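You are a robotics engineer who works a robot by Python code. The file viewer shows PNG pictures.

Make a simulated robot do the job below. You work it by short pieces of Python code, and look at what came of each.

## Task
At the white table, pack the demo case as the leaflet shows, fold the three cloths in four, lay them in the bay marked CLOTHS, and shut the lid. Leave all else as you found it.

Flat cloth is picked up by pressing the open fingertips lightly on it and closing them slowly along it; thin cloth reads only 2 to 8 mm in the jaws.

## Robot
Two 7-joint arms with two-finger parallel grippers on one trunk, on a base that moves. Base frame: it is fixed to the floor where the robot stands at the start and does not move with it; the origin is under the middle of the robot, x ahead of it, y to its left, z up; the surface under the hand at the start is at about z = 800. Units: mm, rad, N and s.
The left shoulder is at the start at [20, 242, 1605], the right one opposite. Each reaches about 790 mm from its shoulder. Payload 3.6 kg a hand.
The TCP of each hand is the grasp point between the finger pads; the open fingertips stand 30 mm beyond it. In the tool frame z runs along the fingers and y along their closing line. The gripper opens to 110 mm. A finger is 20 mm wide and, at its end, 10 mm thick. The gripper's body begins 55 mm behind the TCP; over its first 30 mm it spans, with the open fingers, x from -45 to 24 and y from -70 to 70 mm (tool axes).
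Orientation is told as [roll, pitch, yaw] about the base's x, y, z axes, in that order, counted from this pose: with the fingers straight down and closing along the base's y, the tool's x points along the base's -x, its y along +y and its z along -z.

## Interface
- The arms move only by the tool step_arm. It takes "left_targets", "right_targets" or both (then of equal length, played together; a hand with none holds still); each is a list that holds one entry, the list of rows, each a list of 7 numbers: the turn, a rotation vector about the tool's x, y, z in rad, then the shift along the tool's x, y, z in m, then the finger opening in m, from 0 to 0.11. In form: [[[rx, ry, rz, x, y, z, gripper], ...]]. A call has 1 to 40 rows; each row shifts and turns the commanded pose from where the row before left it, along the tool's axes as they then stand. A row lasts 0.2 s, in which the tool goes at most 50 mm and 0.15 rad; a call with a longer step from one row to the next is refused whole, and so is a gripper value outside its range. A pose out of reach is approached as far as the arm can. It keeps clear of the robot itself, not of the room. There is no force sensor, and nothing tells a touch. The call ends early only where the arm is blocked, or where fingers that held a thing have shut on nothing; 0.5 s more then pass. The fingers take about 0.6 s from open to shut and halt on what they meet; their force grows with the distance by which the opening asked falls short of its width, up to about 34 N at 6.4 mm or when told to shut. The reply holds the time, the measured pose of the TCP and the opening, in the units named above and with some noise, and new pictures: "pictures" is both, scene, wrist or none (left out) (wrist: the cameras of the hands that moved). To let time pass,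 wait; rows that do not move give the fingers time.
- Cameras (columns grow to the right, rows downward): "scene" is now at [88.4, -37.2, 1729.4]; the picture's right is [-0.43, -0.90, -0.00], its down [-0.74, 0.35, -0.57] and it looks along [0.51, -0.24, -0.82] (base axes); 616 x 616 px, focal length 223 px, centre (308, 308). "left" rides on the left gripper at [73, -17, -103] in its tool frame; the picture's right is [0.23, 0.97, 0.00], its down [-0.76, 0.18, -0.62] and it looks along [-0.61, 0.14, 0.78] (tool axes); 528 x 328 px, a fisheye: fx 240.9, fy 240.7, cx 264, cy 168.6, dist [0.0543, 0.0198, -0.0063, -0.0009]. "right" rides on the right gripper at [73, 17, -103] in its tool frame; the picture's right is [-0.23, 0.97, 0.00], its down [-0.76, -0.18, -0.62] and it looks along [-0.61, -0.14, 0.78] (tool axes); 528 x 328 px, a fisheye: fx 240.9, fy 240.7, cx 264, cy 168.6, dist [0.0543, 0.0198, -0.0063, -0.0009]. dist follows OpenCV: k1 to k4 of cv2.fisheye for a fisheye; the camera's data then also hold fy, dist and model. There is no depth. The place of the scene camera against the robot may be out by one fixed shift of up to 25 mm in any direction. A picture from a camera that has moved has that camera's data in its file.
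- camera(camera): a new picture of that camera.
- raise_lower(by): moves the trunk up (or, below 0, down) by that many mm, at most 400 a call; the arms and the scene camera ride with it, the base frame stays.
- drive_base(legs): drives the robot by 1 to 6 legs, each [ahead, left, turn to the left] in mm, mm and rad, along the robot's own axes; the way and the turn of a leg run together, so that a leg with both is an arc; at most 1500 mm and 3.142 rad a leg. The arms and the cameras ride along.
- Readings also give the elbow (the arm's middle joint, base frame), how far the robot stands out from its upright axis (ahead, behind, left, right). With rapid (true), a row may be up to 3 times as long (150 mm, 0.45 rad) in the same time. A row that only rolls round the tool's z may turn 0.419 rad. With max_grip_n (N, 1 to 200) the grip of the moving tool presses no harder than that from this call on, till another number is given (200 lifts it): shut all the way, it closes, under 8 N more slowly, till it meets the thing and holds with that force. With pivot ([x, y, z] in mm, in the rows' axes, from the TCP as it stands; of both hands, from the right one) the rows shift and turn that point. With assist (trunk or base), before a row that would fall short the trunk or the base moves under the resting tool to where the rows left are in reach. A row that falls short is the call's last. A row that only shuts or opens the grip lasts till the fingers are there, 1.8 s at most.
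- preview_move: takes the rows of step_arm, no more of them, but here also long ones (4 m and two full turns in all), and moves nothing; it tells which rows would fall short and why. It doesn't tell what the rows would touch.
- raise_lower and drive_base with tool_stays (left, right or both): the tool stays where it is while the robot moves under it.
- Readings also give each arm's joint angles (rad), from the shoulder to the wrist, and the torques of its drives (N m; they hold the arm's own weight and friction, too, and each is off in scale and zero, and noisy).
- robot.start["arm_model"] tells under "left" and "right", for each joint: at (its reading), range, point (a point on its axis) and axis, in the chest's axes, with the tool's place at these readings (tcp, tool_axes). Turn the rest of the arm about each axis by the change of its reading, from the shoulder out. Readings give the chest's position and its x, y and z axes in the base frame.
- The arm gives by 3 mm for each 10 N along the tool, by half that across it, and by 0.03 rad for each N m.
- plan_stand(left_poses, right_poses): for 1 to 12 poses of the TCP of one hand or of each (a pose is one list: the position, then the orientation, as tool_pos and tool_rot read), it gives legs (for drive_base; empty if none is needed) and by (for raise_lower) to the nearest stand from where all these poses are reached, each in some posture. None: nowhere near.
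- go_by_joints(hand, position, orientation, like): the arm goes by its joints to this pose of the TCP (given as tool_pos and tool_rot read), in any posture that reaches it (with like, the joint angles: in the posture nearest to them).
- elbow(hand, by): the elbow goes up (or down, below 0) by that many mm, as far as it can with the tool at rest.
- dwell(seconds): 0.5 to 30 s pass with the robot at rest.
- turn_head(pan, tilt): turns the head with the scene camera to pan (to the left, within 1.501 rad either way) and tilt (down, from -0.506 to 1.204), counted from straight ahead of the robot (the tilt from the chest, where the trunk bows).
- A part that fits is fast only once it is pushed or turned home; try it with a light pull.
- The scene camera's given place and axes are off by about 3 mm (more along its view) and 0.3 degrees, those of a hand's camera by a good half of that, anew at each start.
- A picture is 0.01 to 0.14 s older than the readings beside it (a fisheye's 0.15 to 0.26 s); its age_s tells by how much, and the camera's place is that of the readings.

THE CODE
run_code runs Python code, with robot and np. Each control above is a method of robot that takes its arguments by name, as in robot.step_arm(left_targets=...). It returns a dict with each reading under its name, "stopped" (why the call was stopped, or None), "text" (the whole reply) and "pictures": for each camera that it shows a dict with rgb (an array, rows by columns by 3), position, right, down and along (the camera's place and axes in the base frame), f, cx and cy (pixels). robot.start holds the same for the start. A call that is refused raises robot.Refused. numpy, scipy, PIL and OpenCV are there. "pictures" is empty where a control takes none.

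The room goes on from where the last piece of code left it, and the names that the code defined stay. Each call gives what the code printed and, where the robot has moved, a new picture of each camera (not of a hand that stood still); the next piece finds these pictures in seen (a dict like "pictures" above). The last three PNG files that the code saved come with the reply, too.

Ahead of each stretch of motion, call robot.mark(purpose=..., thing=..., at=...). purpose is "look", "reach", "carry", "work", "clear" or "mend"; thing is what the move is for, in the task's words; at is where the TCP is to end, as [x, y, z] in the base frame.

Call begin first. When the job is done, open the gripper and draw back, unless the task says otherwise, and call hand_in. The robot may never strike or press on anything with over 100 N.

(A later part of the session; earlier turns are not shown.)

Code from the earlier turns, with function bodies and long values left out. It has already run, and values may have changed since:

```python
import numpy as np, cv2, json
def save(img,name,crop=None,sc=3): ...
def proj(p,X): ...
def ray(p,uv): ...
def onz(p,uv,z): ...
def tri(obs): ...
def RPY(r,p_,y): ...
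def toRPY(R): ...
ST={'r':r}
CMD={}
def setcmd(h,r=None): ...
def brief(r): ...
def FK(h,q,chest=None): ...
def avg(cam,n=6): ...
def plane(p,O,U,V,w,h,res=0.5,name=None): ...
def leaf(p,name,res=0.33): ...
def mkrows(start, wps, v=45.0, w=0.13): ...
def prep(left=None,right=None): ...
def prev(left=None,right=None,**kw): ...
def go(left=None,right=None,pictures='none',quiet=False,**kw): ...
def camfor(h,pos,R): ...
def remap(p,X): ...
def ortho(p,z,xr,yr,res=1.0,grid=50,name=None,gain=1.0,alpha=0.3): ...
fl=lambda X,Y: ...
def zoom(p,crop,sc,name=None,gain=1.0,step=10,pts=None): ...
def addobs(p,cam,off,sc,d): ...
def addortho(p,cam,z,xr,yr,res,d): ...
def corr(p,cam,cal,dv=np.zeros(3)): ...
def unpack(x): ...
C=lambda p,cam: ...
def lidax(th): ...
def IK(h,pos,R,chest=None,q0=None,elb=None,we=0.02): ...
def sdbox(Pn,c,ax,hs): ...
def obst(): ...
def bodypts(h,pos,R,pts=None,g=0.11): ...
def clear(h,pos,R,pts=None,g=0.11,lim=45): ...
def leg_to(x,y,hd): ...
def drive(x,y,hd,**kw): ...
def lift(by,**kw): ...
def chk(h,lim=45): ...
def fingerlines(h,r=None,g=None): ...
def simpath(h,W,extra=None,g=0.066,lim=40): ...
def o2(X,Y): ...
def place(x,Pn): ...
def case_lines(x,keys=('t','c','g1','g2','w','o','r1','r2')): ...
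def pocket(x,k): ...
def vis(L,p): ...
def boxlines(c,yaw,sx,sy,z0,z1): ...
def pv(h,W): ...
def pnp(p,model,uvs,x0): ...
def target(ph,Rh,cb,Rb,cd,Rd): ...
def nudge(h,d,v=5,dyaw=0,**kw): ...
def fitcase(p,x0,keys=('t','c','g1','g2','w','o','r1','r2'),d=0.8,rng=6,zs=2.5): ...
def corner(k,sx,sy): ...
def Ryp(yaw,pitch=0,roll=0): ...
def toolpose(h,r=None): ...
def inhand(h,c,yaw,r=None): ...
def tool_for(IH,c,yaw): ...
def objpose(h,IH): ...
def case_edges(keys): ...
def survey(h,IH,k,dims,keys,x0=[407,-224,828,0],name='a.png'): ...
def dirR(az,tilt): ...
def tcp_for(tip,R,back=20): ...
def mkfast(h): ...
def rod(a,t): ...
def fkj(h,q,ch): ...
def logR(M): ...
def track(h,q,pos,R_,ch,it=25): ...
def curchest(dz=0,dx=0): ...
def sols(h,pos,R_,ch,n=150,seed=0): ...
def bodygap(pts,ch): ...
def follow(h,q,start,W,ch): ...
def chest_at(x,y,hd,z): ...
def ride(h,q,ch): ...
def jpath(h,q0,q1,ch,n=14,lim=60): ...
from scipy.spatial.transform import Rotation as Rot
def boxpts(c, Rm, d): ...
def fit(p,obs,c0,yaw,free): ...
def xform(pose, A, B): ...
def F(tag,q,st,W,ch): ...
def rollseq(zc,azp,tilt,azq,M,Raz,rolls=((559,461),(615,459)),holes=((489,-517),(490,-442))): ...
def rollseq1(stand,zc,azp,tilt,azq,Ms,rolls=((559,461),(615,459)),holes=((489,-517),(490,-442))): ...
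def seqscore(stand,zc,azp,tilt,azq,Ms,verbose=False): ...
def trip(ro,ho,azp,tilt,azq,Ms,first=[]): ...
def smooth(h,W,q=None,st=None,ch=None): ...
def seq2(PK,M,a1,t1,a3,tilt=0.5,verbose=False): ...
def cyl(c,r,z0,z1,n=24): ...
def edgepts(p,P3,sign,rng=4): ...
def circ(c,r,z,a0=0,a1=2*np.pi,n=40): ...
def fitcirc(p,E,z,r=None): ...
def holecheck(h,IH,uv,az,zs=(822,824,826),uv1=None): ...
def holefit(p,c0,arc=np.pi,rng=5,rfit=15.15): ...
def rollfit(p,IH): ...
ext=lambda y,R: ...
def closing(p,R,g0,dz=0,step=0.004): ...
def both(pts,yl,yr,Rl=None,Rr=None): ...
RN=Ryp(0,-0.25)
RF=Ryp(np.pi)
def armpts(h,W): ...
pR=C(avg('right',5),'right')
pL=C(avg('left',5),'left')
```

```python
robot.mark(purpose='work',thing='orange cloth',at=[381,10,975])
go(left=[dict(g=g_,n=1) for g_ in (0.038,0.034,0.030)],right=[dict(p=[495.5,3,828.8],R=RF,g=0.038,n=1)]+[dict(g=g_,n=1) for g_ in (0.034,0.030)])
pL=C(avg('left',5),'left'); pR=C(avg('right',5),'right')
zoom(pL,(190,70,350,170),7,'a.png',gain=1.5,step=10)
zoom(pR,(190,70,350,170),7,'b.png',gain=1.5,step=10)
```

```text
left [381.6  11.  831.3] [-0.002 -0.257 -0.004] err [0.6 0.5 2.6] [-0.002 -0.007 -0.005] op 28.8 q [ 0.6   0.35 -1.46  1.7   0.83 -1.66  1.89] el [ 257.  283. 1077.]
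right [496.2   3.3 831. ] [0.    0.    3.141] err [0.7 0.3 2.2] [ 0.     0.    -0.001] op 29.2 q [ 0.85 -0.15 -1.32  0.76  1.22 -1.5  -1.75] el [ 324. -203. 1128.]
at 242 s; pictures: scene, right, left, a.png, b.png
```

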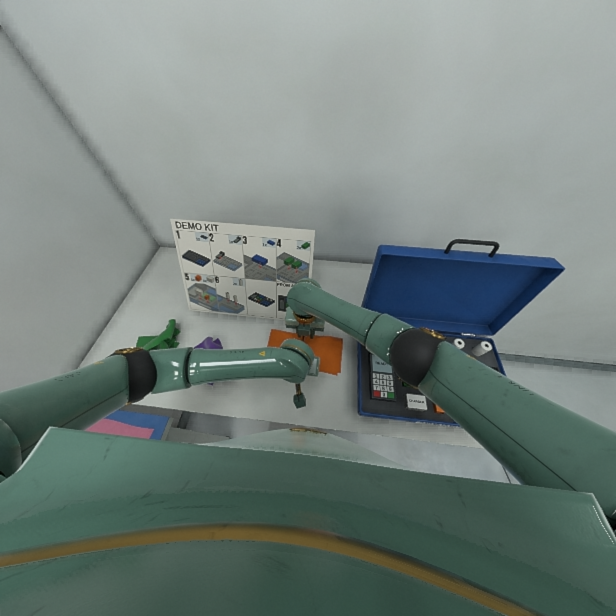

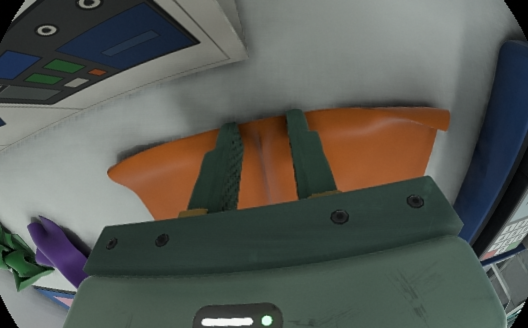

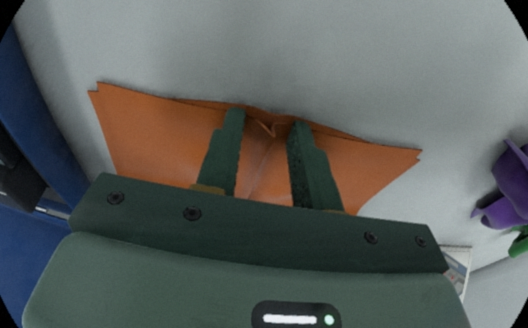

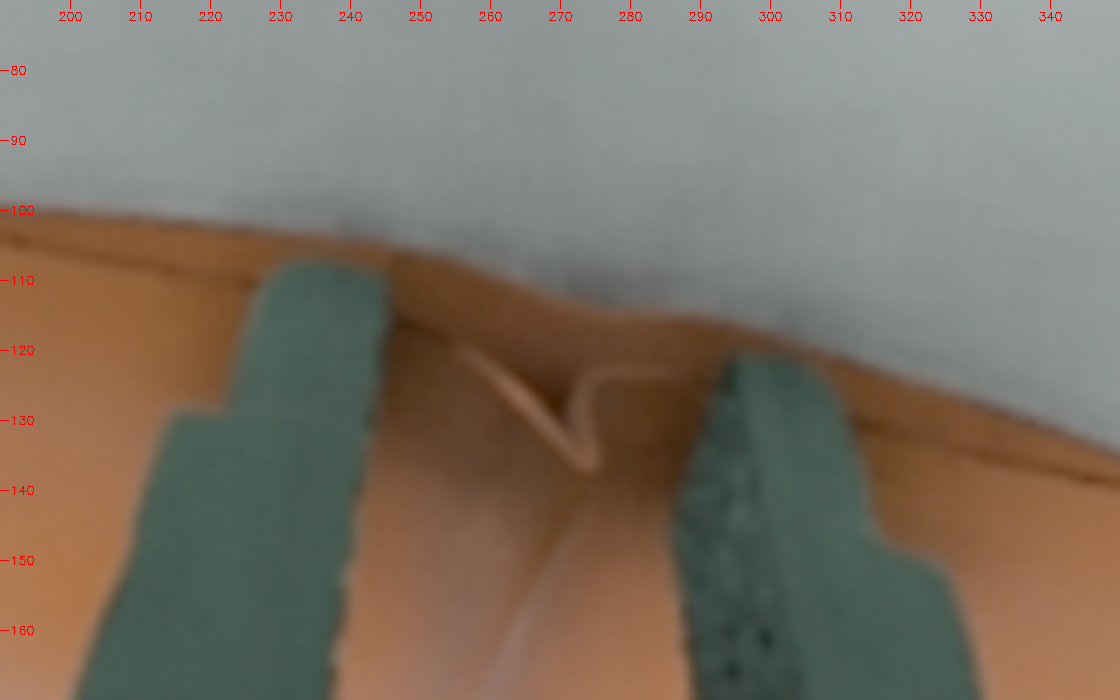

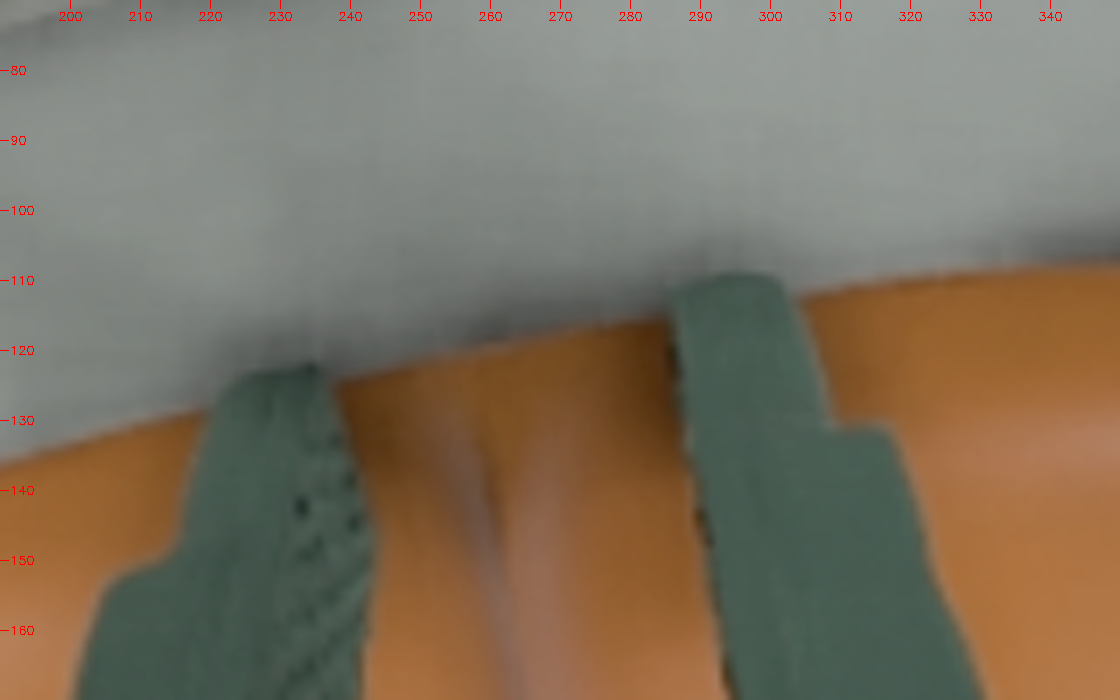

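```python
RN2=Ryp(0,-0.47)
WL=[dict(p=[373.3,10.5,828.3],R=RN2,n=3)]+[dict(g=g_,n=1) for g_ in (0.025,0.021,0.017)]
WR=[dict(n=3)]+[dict(g=g_,n=1) for g_ in (0.025,0.021,0.017)]
print(pv('left',WL))
go(left=WL,right=WR)
pL=C(avg('left',5),'left'); pR=C(avg('right',5),'right')
zoom(pL,(190,70,350,170),7,'a.png',gain=1.5,step=10)
zoom(pR,(190,70,350,170),7,'b.png',gain=1.5,step=10)
```

```text
(6, 'every row is in reach')
left [374.2  10.3 830.6] [ 0.004 -0.477 -0.003] err [ 0.9 -0.2  2.3] [ 0.004 -0.007 -0.001] op 15.4 q [ 0.54  0.36 -1.55  1.75  0.52 -1.66  2.03] el [ 239.  287. 1068.]
right [495.9   3.2 831.1] [ 0.002  0.002 -3.14 ] err [0.4 0.2 2.3] [-0.002 -0.002  0.002] op 15.9 q [ 0.85 -0.15 -1.32  0.77  1.22 -1.51 -1.74] el [ 325. -204. 1127.]
at 245 s; pictures: scene, right, left, a.png, b.png
```

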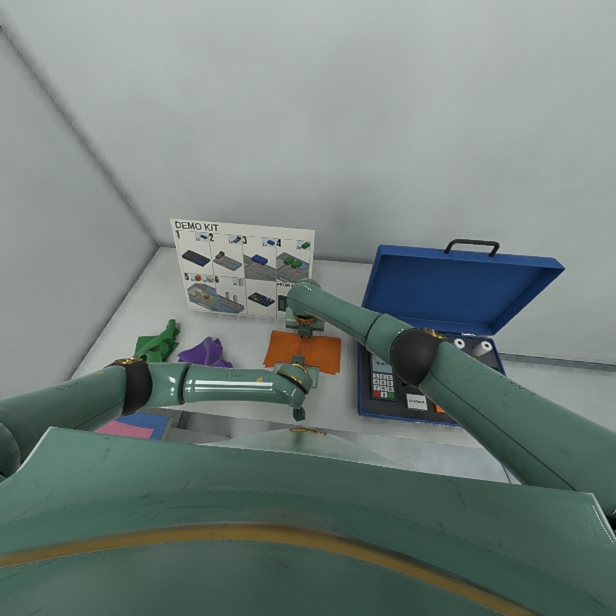

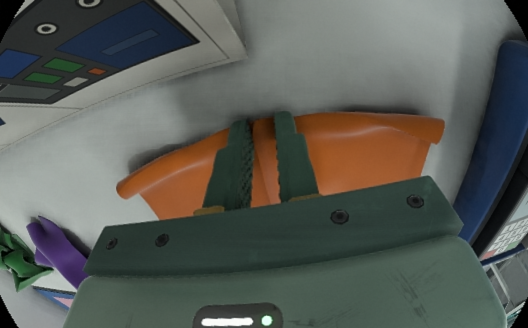

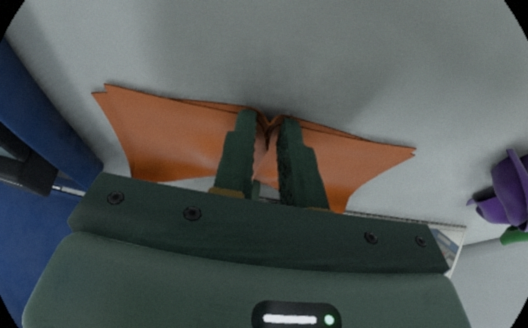

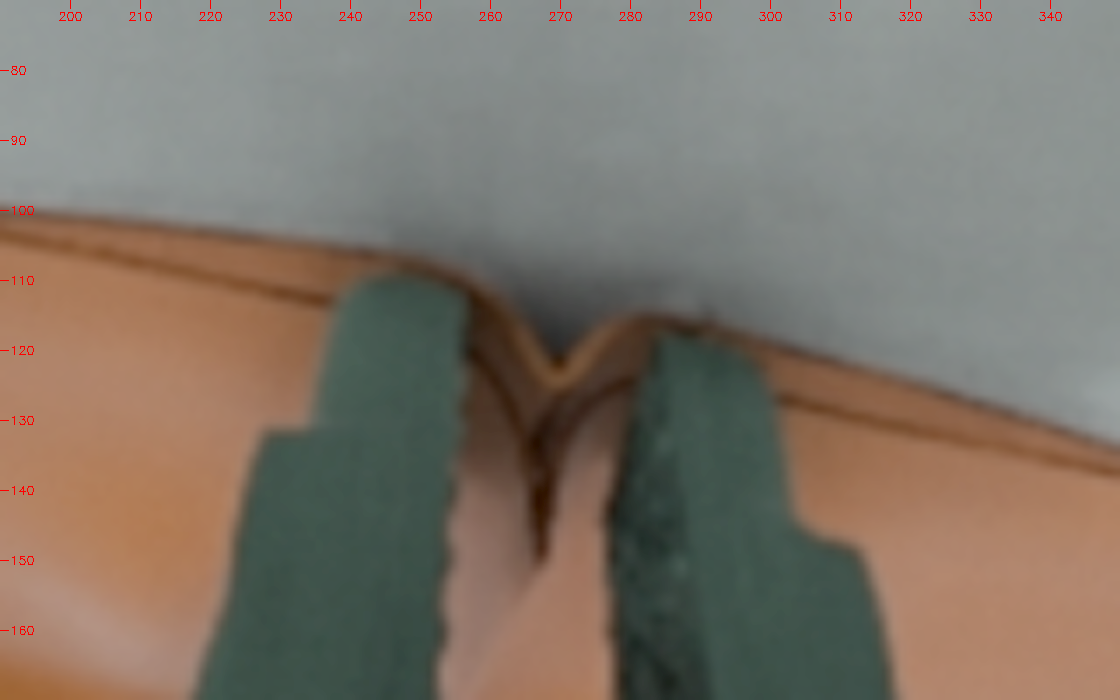

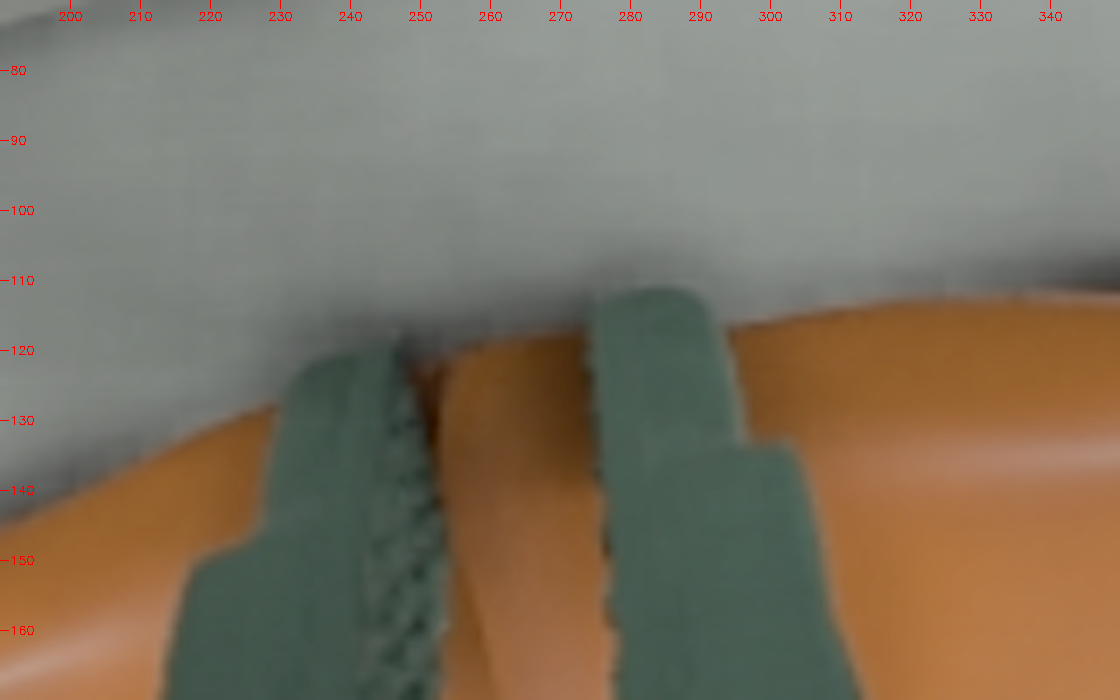

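```python
W_=[dict(g=0.012,n=1),dict(g=0.007,n=1),dict(g=0.0,n=1),dict(n=1)]
go(left=W_,right=W_)
pL=C(avg('left',5),'left'); pR=C(avg('right',5),'right')
zoom(pL,(190,70,350,170),7,'a.png',gain=1.5,step=10)
zoom(pR,(190,70,350,170),7,'b.png',gain=1.5,step=10)
```

```text
left [374.1   9.8 830.9] [ 0.002 -0.473  0.   ] err [ 0.8 -0.7  2.6] [ 0.002 -0.003  0.001] op 3.2 q [ 0.54  0.36 -1.54  1.75  0.53 -1.66  2.03] el [ 239.  287. 1068.]
right [496.1   2.7 831. ] [-0.002  0.    -3.14 ] err [ 0.6 -0.3  2.2] [0.002 0.    0.002] op 8.3 q [ 0.85 -0.15 -1.32  0.77  1.22 -1.5  -1.75] el [ 325. -205. 1127.]
at 251 s; pictures: scene, right, left, a.png, b.png
```

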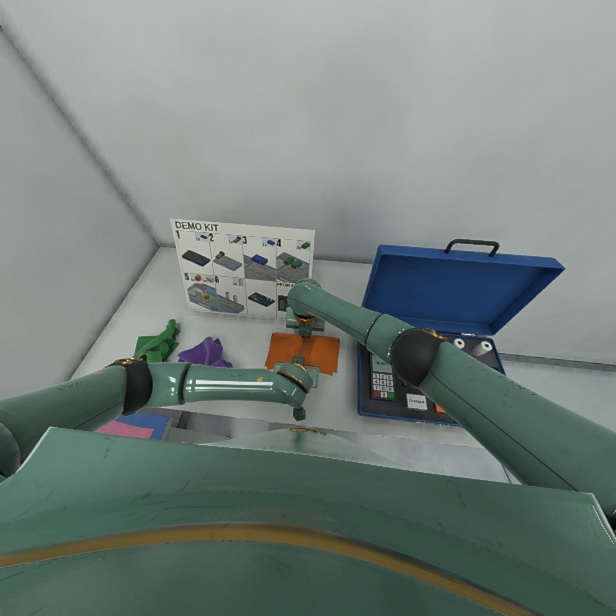

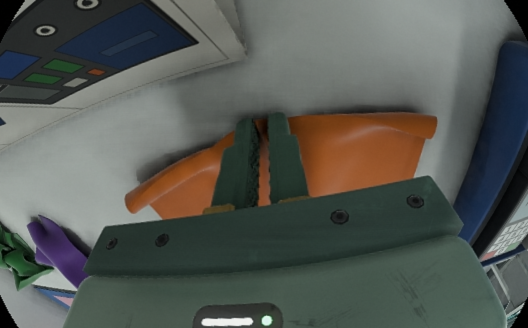

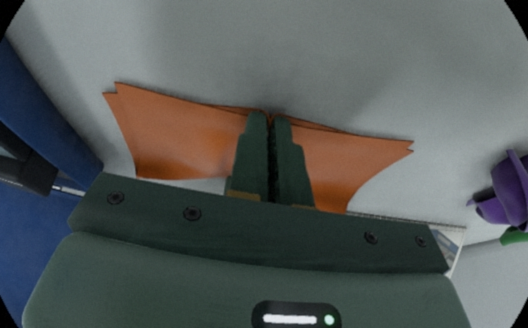

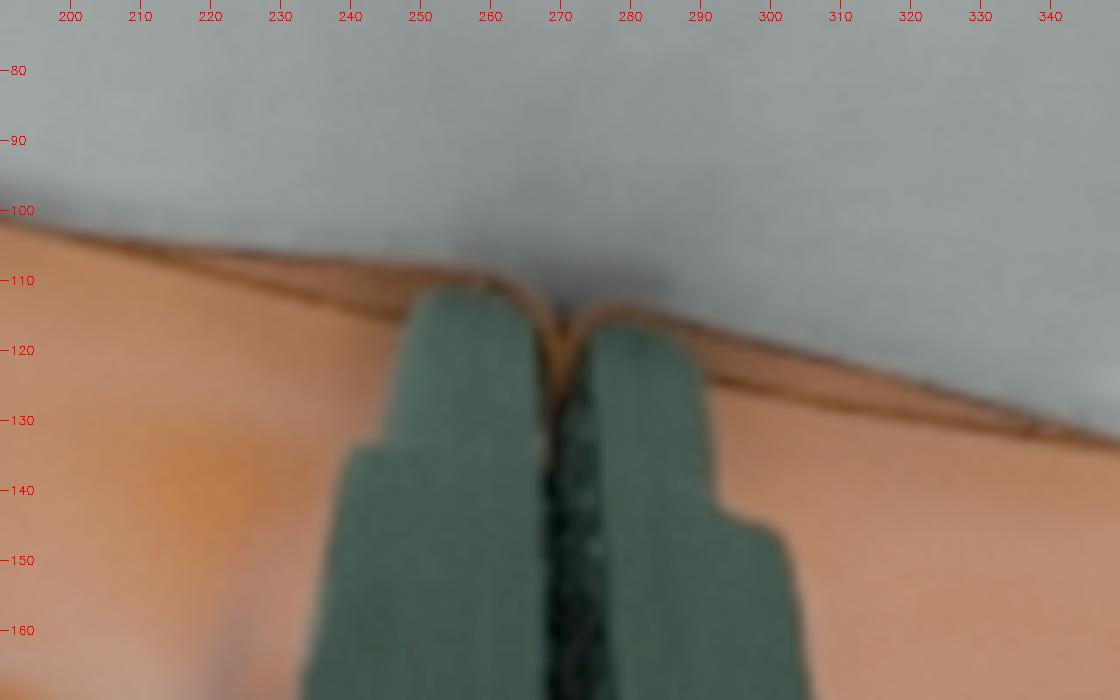

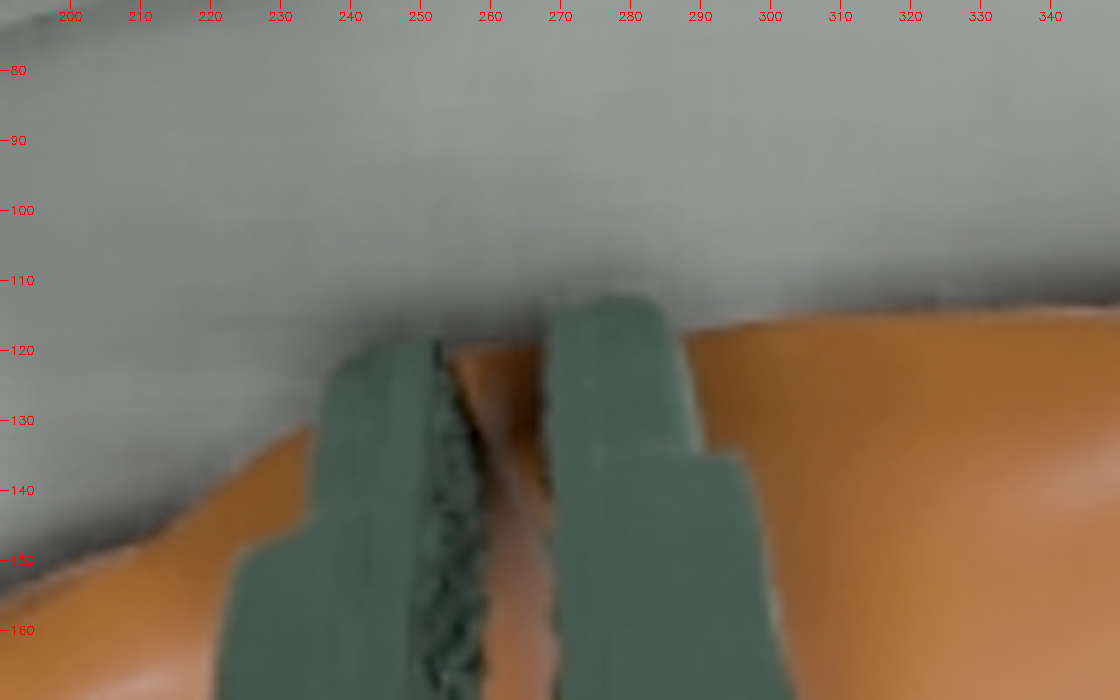

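```python
def pairgrab():
    pl,Rl=CMD['left'][0].copy(),CMD['left'][1].copy(); pr,Rr=CMD['right'][0].copy(),CMD['right'][1].copy()
    tl=pl+Rl[:,2]*27; tr=pr+Rr[:,2]*27; c=(tl+tr)/2
    phi=np.arctan2(*(tl-tr)[1::-1]); Z=Rot.from_euler('z',-phi).as_matrix()
    return dict(l=(Z@(pl-c),Z@Rl),r=(Z@(pr-c),Z@Rr)),c,phi
def pairW(PG,pts):
    WL=[];WR=[]
    for c,phi,n,*g in pts:
        Z=Rot.from_euler('z',phi).as_matrix()
        for Wx,k in ((WL,'l'),(WR,'r')):
            w=dict(p=np.array(c,float)+Z@PG[k][0],R=Z@PG[k][1],n=n)
            if g: w['g']=g[0]
            Wx.append(w)
    return dict(left=WL,right=WR)
def pairline(c0,f0,c1,f1,n):
    return [(np.array(c0,float)+(np.array(c1,float)-np.array(c0,float))*k/n,f0+(f1-f0)*k/n,1) for k in range(1,n+1)]
PG,cp,php=pairgrab(); php%=2*np.pi; print(cp,php,PG['l'][0],PG['r'][0])
def tobase(c,A,B):
    return xform([np.array(c,float),np.eye(3),0],A,B)[0]
def simcarry(BAY,zc=1334,verbose=True,x0=298,x1=415):
    cur=tuple(ST['r']['robot x, y, heading'])
    cM=tobase([x0,-482,1000],BAY,cur); fM=np.pi/2+cur[2]-BAY[2]
    A=pairW(PG,[(cp+[0,0,60],php,3),(cp+[-15,-10,150],php,3)]+pairline(cp+[-15,-10,150],php,cM,fM,8))
    B=pairW(PG,[([x0,-482,930],np.pi/2,3),([x1,-482,815],np.pi/2,6)])
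    for h in ('left','right'):
        s=smooth(h,A[h]); st=xform([A[h][-1]['p'],A[h][-1]['R'],0],cur,BAY)
        s2=smooth(h,B[h],s[4],st,chest_at(*BAY,zc))
        print(BAY,h,s,'|',s2)
    return A,B,cM,fM
for BAY in ((120,-135,-0.6),(100,-120,-0.6),(100,-120,-0.75),(80,-100,-0.7)):
    A,B,cM,fM=simcarry(BAY); print(cM.round(),fM, prev(**A)['text'])
```

```text
[440.51396485   6.75       803.01382811] 3.073498959280956 [67.3133519   0.8320016  25.28617189] [-55.11376018   0.          25.78617189]
(120, -135, -0.6) left (np.float64(0.2), np.float64(0.32), 0.0, np.float64(4.9), array([ 0.83, -0.  , -1.41,  1.89,  1.12, -1.91,  1.35]), -4) | (np.float64(0.1), np.float64(0.42), 0.0, np.float64(2.7), array([ 0.77,  0.14, -1.51,  1.33,  0.83, -1.04,  0.73]), 40)
(120, -135, -0.6) right (np.float64(0.14), np.float64(0.29), 0.0, np.float64(5.4), array([ 0.89,  0.9 , -1.1 ,  2.08,  1.82, -2.05, -0.5 ]), 29) | (np.float64(0.17), np.float64(0.48), 0.0, np.float64(3.2), array([ 0.77,  0.36, -1.1 ,  1.16,  1.29, -1.6 , -1.07]), 108)
14 rows: left hand would fall short: row 7 (row 7: the arm would meet the robot's body; short by 20.0 mm and 0.105 rad; the last pose is in reach with the trunk moved by 150.0 mm; with assist the robot looks for a place from which the rows are in reach)
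[ 404. -224. 1000.] 2.1827963267948967 left hand would fall short: row 7 (row 7: the arm would meet the robot's body; short by 20.0 mm and 0.105 rad; the last pose is in reach with the trunk moved by 150.0 mm; with assist the robot looks for a place from which the rows are in reach)
(100, -120, -0.6) left (np.float64(0.2), np.float64(0.32), 0.0, np.float64(5.1), array([ 0.87,  0.  , -1.38,  1.83,  1.13, -1.84,  1.27]), -4) | (np.float64(0.11), np.float64(0.42), 0.0, np.float64(2.7), array([ 0.79,  0.11, -1.47,  1.22,  0.88, -1.01,  0.63]), 50)
(100, -120, -0.6) right (np.float64(0.14), np.float64(0.29), 0.0, np.float64(5.2), array([ 0.91,  0.86, -1.08,  1.98,  1.83, -2.06, -0.56]), 29) | (np.float64(0.19), np.float64(0.58), 0.0, np.float64(3.4), array([ 0.81,  0.29, -1.08,  1.  ,  1.28, -1.57, -1.17]), 99)
14 rows: every row is in reach
[ 429. -225. 1000.] 2.1827963267948967 every row is in reach
(100, -120, -0.75) left (np.float64(0.2), np.float64(0.32), 0.0, np.float64(4.6), array([ 0.84,  0.13, -1.33,  1.94,  1.13, -1.92,  1.4 ]), -4) | (np.float64(0.11), np.float64(0.55), 0.0, np.float64(2.7), array([ 0.75,  0.28, -1.43,  1.39,  0.82, -1.05,  0.79]), 60)
(100, -120, -0.75) right (np.float64(0.14), np.float64(0.29), 0.0, np.float64(4.6), array([ 0.99,  0.64, -1.13,  1.82,  1.83, -2.12, -0.62]), 29) | (np.float64(0.27), np.float64(0.43), 0.2, np.float64(4.0), array([ 0.91,  0.03, -1.11,  0.67,  1.24, -1.49, -1.36]), 59)
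14 rows: every row is in reach
[ 452. -168. 1000.] 2.3327963267948966 every row is in reach
(80, -100, -0.7) left (np.float64(0.2), np.float64(0.32), 0.0, np.float64(5.0), array([ 0.88,  0.08, -1.32,  1.82,  1.14, -1.82,  1.27]), -4) | (np.float64(0.11), np.float64(0.49), 0.0, np.float64(2.7), array([ 0.79,  0.17, -1.4 ,  1.21,  0.9 , -1.  ,  0.62]), 63)
(80, -100, -0.7) right (np.float64(0.14), np.float64(0.29), 0.0, np.float64(4.5), array([ 0.99,  0.66, -1.1 ,  1.76,  1.82, -2.11, -0.68]), 29) | (np.float64(0.38), np.float64(0.38), 0.1, np.float64(4.4), array([ 0.97, -0.02, -1.08,  0.44,  1.25, -1.4 , -1.5 ]), 54)
14 rows: every row is in reach
[ 474. -189. 1000.] 2.2827963267948963 every row is in reach
at 251 s; pictures: scene
```

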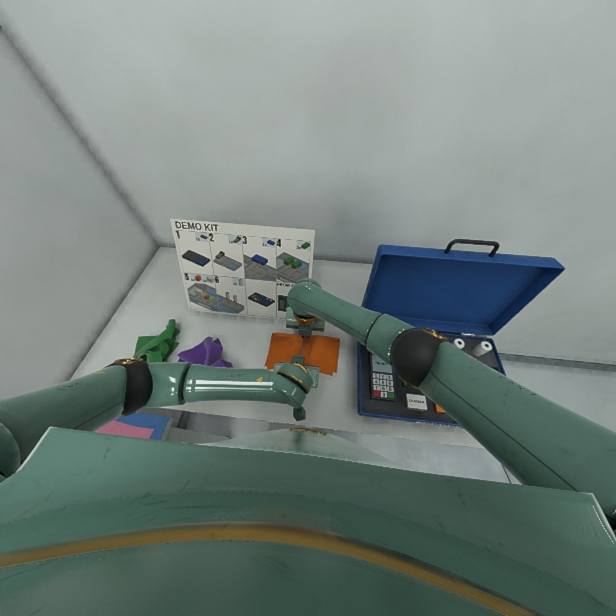

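```python
A=pairW(PG,[(cp+[0,0,40],php,3),(cp+[15,-5,150],php,4)])
print(prev(**A)['text'])
go(**A)
pS=C(avg('scene',3),'scene'); pL=C(avg('left',3),'left'); pR=C(avg('right',3),'right')
zoom(pS,(200,250,420,450),4,'a.png',gain=1.3,step=20)
```

```text
7 rows: every row is in reach
every row is in reach
left [388.3   6.  978.1] [ 0.002 -0.468 -0.002] err [ 0.   0.5 -0.2] [ 0.002  0.002 -0.001] op 3.0 q [ 0.56  0.34 -1.27  2.14  0.99 -2.3   2.15] el [ 253.  281. 1074.]
right [510.6  -2.  979.2] [0.002 0.    3.14 ] err [0.1 0.  0.4] [-0.002  0.    -0.002] op 1.8 q [ 1.03  0.   -1.25  1.24  1.58 -2.01 -1.34] el [ 366. -252. 1168.]
at 255 s; pictures: scene, right, left, a.png
```

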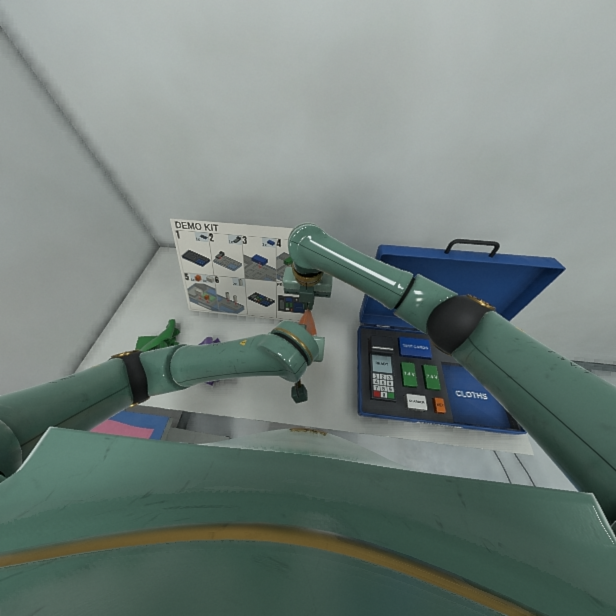

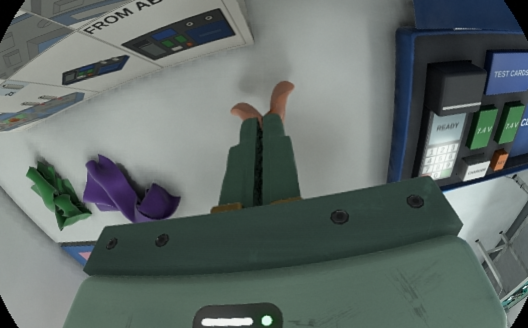

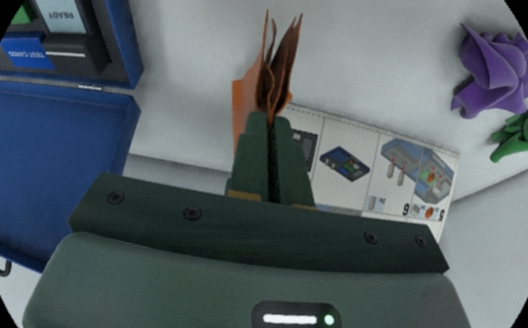

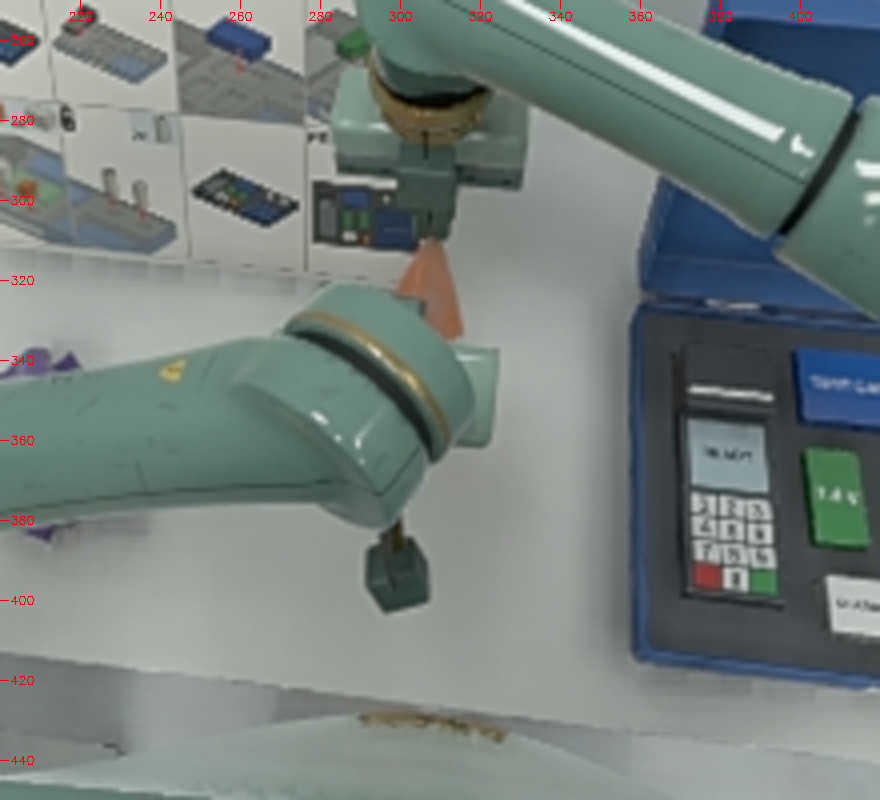

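```python
zoom(pL,(200,0,340,170),6,'a.png',gain=1.4,step=10)
zoom(pR,(190,50,330,170),7,'b.png',gain=1.4,step=10)
```

```text
at 255 s; pictures: a.png, b.png
```

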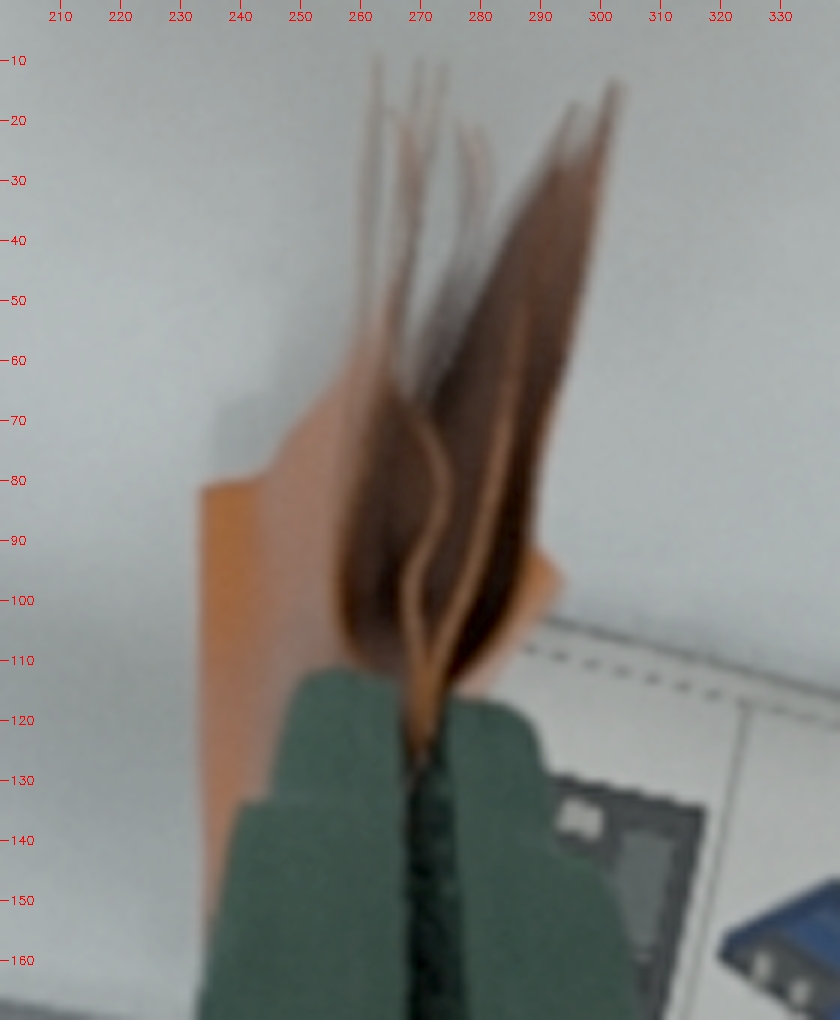

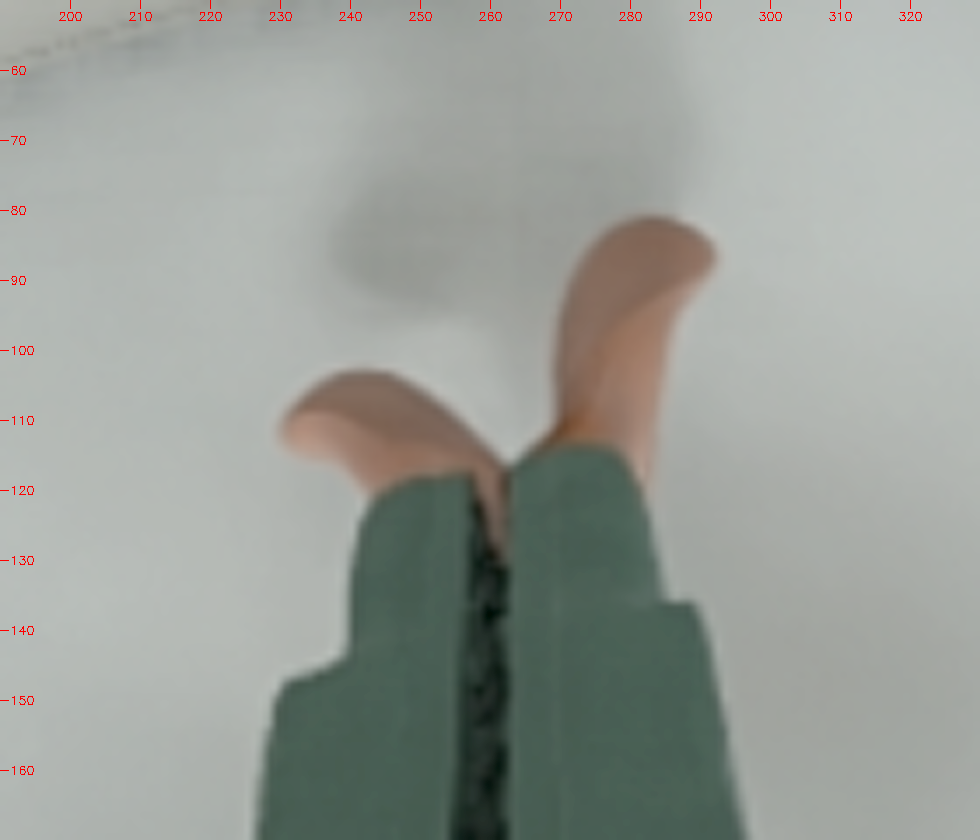

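```python
print(tri([(pL,(234,81)),(pR,(292,87))]),tri([(pL,(294,96)),(pR,(230,112))]))
for u in ((268,10),(302,14)):
    d_=ray(pL,u); 
    print([ (pL['position']+d_*(z-pL['position'][2])/d_[2]).round() for z in (830,840,850)])
```

```text
(array([491.2, -28.7, 828.3]), [np.float64(0.8), np.float64(0.8)]) (array([482.3,  43.6, 840. ]), [np.float64(1.3), np.float64(1.3)])
[array([389.,  -7., 830.]), array([383.,  -8., 840.]), array([378.,  -8., 850.])]
[array([384.,  23., 830.]), array([379.,  21., 840.]), array([374.,  20., 850.])]
at 255 s; pictures: none, as the robot has not moved
```

```python
LAY=[([228,-482,1000],2),([226,-482,927],2),([300,-482,922],3),([350,-482,895],2),([385,-482,858],2),([405,-482,830],1),([413,-482,816],1)]
def carryplan(BAY,c0,f0,LAY):
    cur=tuple(ST['r']['robot x, y, heading'])
    fM=np.pi/2+cur[2]-BAY[2]
    cM=tobase([290,-482,1000],BAY,cur)
    pts=pairline(c0,f0,cM,fM,8)
    A=pairW(PG,pts)
    Bm=pairW(PG,[(tobase(c,BAY,cur),fM,n) for c,n in LAY])
    return A,dict(left=A['left']+Bm['left'],right=A['right']+Bm['right']),cM,fM
for BAY in ((100,-120,-0.6),(80,-125,-0.55),(70,-130,-0.5),(80,-120,-0.62),(60,-130,-0.55)):
    A,AB,cM,fM=carryplan(BAY,cp+[15,-5,150],php,LAY)
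    print(BAY,cM.round()); prev(**AB)
    print('   ',smooth('left',AB['left']),smooth('right',AB['right']))
```

```text
(100, -120, -0.6) [ 423. -230. 1000.]
21 rows: every row is in reach
    (np.float64(0.14), np.float64(0.26), 0.0, np.float64(6.4), array([ 0.82,  0.11, -1.53,  1.24,  0.89, -0.99,  0.68]), 6) (np.float64(0.2), np.float64(0.32), 0.0, np.float64(7.7), array([ 0.82,  0.32, -1.13,  1.04,  1.32, -1.56, -1.14]), 78)
(80, -125, -0.55) [ 427. -233. 1000.]
21 rows: every row is in reach
    (np.float64(0.15), np.float64(0.28), 0.0, np.float64(6.6), array([ 0.83,  0.07, -1.51,  1.16,  0.94, -0.96,  0.55]), 14) (np.float64(0.2), np.float64(0.32), 0.0, np.float64(7.8), array([ 0.83,  0.33, -1.12,  1.01,  1.32, -1.54, -1.13]), 79)
(70, -130, -0.5) [ 424. -242. 1000.]
21 rows: every row is in reach
    (np.float64(0.16), np.float64(0.28), 0.0, np.float64(6.8), array([ 0.83,  0.03, -1.5 ,  1.1 ,  0.99, -0.94,  0.46]), 16) (np.float64(0.2), np.float64(0.29), 0.0, np.float64(7.9), array([ 0.82,  0.37, -1.12,  1.04,  1.33, -1.54, -1.09]), 79)
(80, -120, -0.62) [ 443. -211. 1000.]
21 rows: every row is in reach
    (np.float64(0.14), np.float64(0.32), 0.0, np.float64(6.4), array([ 0.82,  0.14, -1.49,  1.22,  0.91, -0.98,  0.63]), 23) (np.float64(0.23), np.float64(0.39), 0.1, np.float64(7.6), array([ 0.88,  0.21, -1.13,  0.86,  1.3 , -1.52, -1.22]), 77)
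(60, -130, -0.55) [ 441. -218. 1000.]
21 rows: every row is in reach
    (np.float64(0.15), np.float64(0.33), 0.0, np.float64(6.7), array([ 0.83,  0.1 , -1.47,  1.14,  0.98, -0.95,  0.48]), 25) (np.float64(0.22), np.float64(0.37), 0.1, np.float64(7.7), array([ 0.87,  0.25, -1.12,  0.88,  1.31, -1.52, -1.17]), 77)
at 255 s; pictures: scene
```

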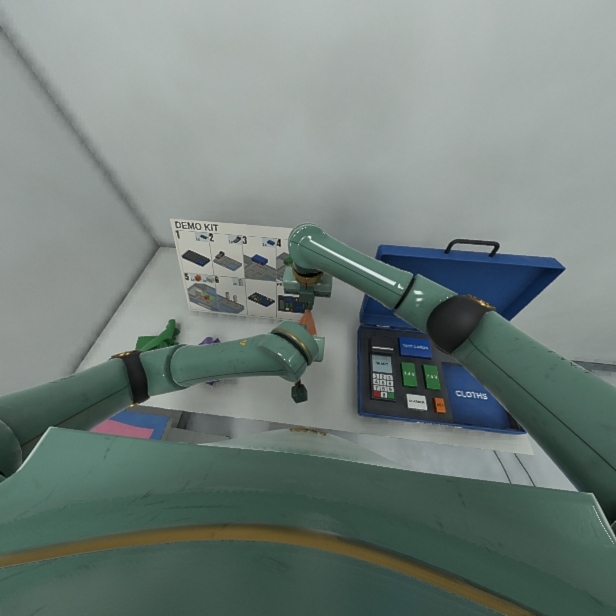

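```python
BAY=(80,-120,-0.6)
cur=tuple(ST['r']['robot x, y, heading']); fM=np.pi/2+cur[2]-BAY[2]; cM=tobase([280,-482,1008],BAY,cur); print(cM)
c0=cp+[15,-5,150]; c1=np.array([445,-45,1000.]); f1=2.7
pts=pairline(c0,php,c1,f1,3)+pairline(c1,f1,cM,fM,6)
A=pairW(PG,pts)
prev(**A)
for h in ('left','right'):
    for w in A[h]: print(h,w['p'].round(),clear(h,w['p'],w['R'],g=0.005,lim=60))
```

```text
[ 430.97115945 -223.89611141 1008.        ]
9 rows: every row is in reach
left [386.  -2. 994.] []
left [ 384.   -9. 1010.] []
left [ 384.  -17. 1025.] []
left [ 384.  -42. 1027.] []
left [ 385.  -67. 1028.] []
left [ 386.  -92. 1029.] []
left [ 388. -117. 1031.] []
left [ 389. -143. 1032.] []
left [ 392. -169. 1033.] []
right [506. -24. 994.] []
right [ 501.  -47. 1010.] [(53, 'cam', 'lid')]
right [ 495.  -69. 1026.] [(37, 'cam', 'lid')]
right [ 490. -103. 1027.] [(24, 'cam', 'lid')]
right [ 485. -136. 1028.] [(32, 'cam', 'lid')]
right [ 480. -170. 1030.] [(40, 'cam', 'lid'), (49, 'body', 'lid')]
right [ 475. -203. 1031.] [(42, 'body', 'lid'), (49, 'cam', 'lid')]
right [ 469. -236. 1032.] [(45, 'body', 'lid'), (60, 'cam', 'lid')]
right [ 463. -269. 1034.] [(48, 'body', 'lid')]
at 255 s; pictures: scene
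```

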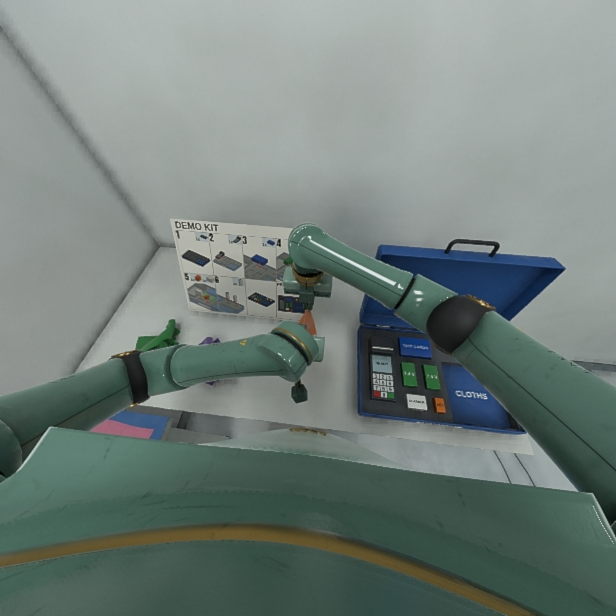

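```python
robot.mark(purpose='carry',thing='orange cloth',at=[413,-415,841])
go(**A)
drive(*BAY)
pS=C(avg('scene',3),'scene'); pL=C(avg('left',3),'left'); pR=C(avg('right',3),'right')
```

```text
left [ 391.9 -168.3 1033.2] [-0.005 -0.473 -0.885] err [ 0.3  1.  -0.1] [-0.005  0.002  0.003] op 3.0 q [ 0.84 -0.   -1.34  1.85  1.14 -1.89  1.27] el [ 324.  176. 1120.]
right [ 463.5 -268.7 1033.6] [ 0.002 -0.002  2.253] err [ 0.9  0.3 -0.2] [0.    0.003 0.002] op 1.8 q [ 0.99  0.87 -1.15  1.98  1.86 -2.02 -0.56] el [ 290. -501. 1213.]
leg [ 42.94 -69.25  -0.61] base [83.6, -117.6, -0.592] [460.0, 300.0, 300.0, 540.0] chest [97.0, -127.5, 1334.4]
left [ 280.3 -411.3 1033.2] [-0.003 -0.471 -1.489] op 3.0 q [ 0.84 -0.   -1.34  1.84  1.14 -1.9   1.27] el [ 420.  -90. 1120.]
right [ 283.1 -534.  1033.6] [ 0.002 -0.002  1.653] op 1.8 q [ 0.99  0.87 -1.15  1.98  1.85 -2.02 -0.56] el [   8. -627. 1213.]
stopped: None t 259.9
at 262 s; pictures: scene, right, left
```

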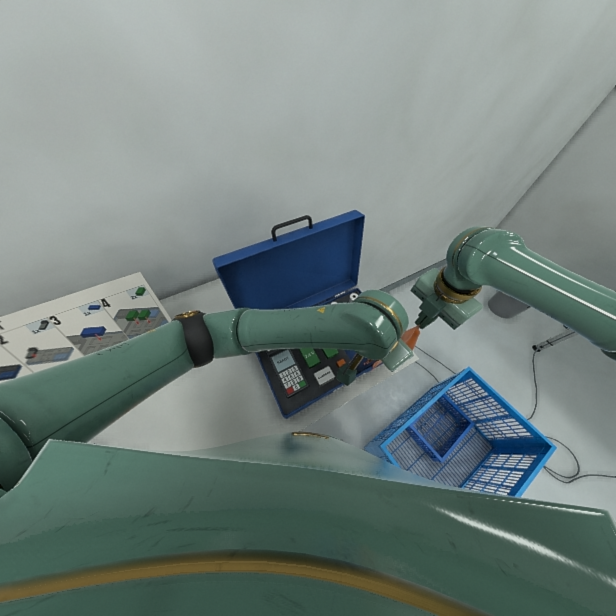

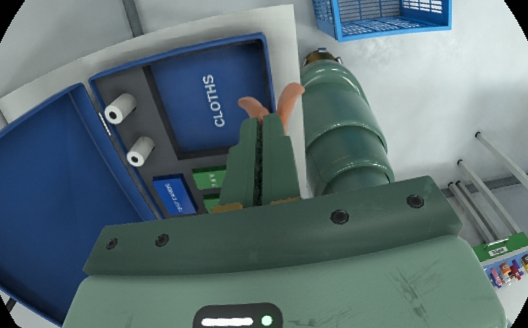

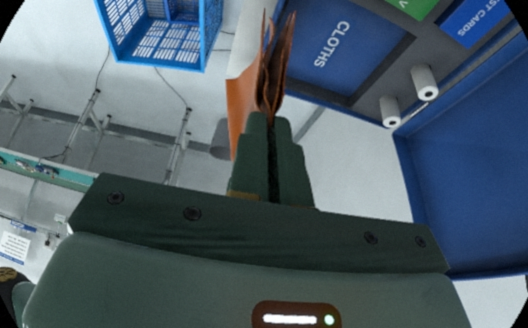

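```python
ortho(pR,828,(230,520),(-600,-360),res=0.4,grid=20,name='a.png',gain=1.3)
ortho(pL,828,(230,520),(-600,-360),res=0.4,grid=20,name='b.png',gain=1.3)
```

```text
at 262 s; pictures: a.png, b.png
```

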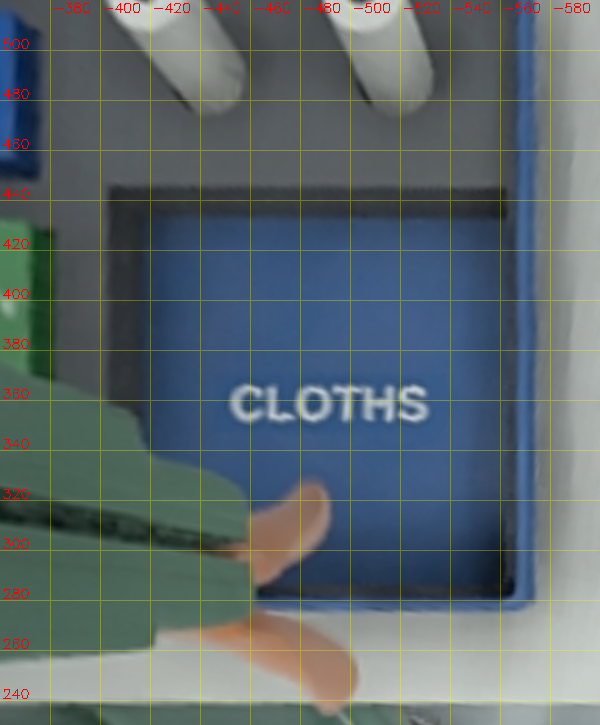

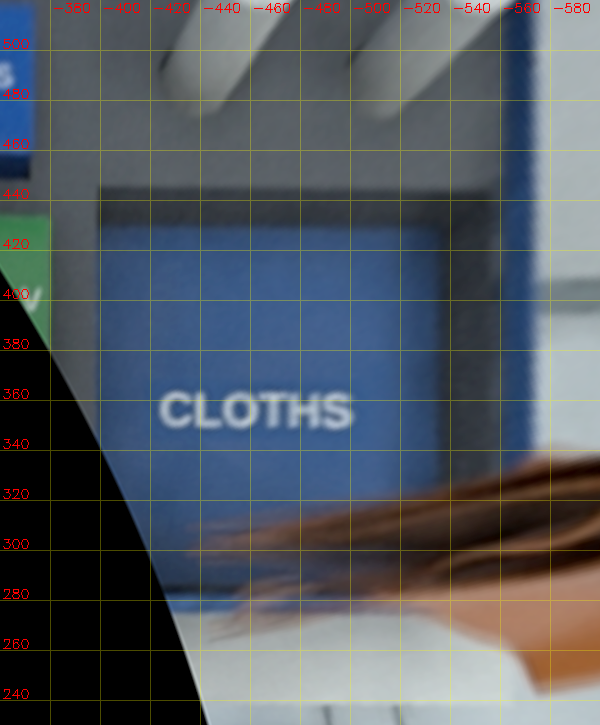

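```python
H=np.pi/2
B=pairW(PG,[([236,-480,990],H,2),([226,-480,930],H,3),([262,-480,922],H,2),([305,-480,918],H,2),([345,-480,897],H,2)])
prev(**B)
go(**B)
pL=C(avg('left',2),'left'); pR=C(avg('right',2),'right')
zoom(pL,(120,0,400,200),4,'a.png',gain=1.4,step=20)
zoom(pR,(140,0,420,200),4,'b.png',gain=1.4,step=20)
```

```text
11 rows: every row is in reach
left [ 343.6 -412.5  922.8] [ 0.002 -0.47  -1.504] err [-0.6  0.2  0.5] [ 0.    -0.002 -0.   ] op 3.0 q [ 0.82  0.12 -1.44  1.57  0.94 -1.38  0.92] el [ 435.  -54. 1111.]
right [ 344.5 -535.3  922.7] [-0.002  0.003  1.644] err [-0.5 -0.2 -0.1] [-0.003 -0.002  0.005] op 1.8 q [ 0.86  0.6  -1.16  1.55  1.52 -1.79 -0.83] el [  62. -582. 1154.]
at 265 s; pictures: scene, right, left, a.png, b.png
```

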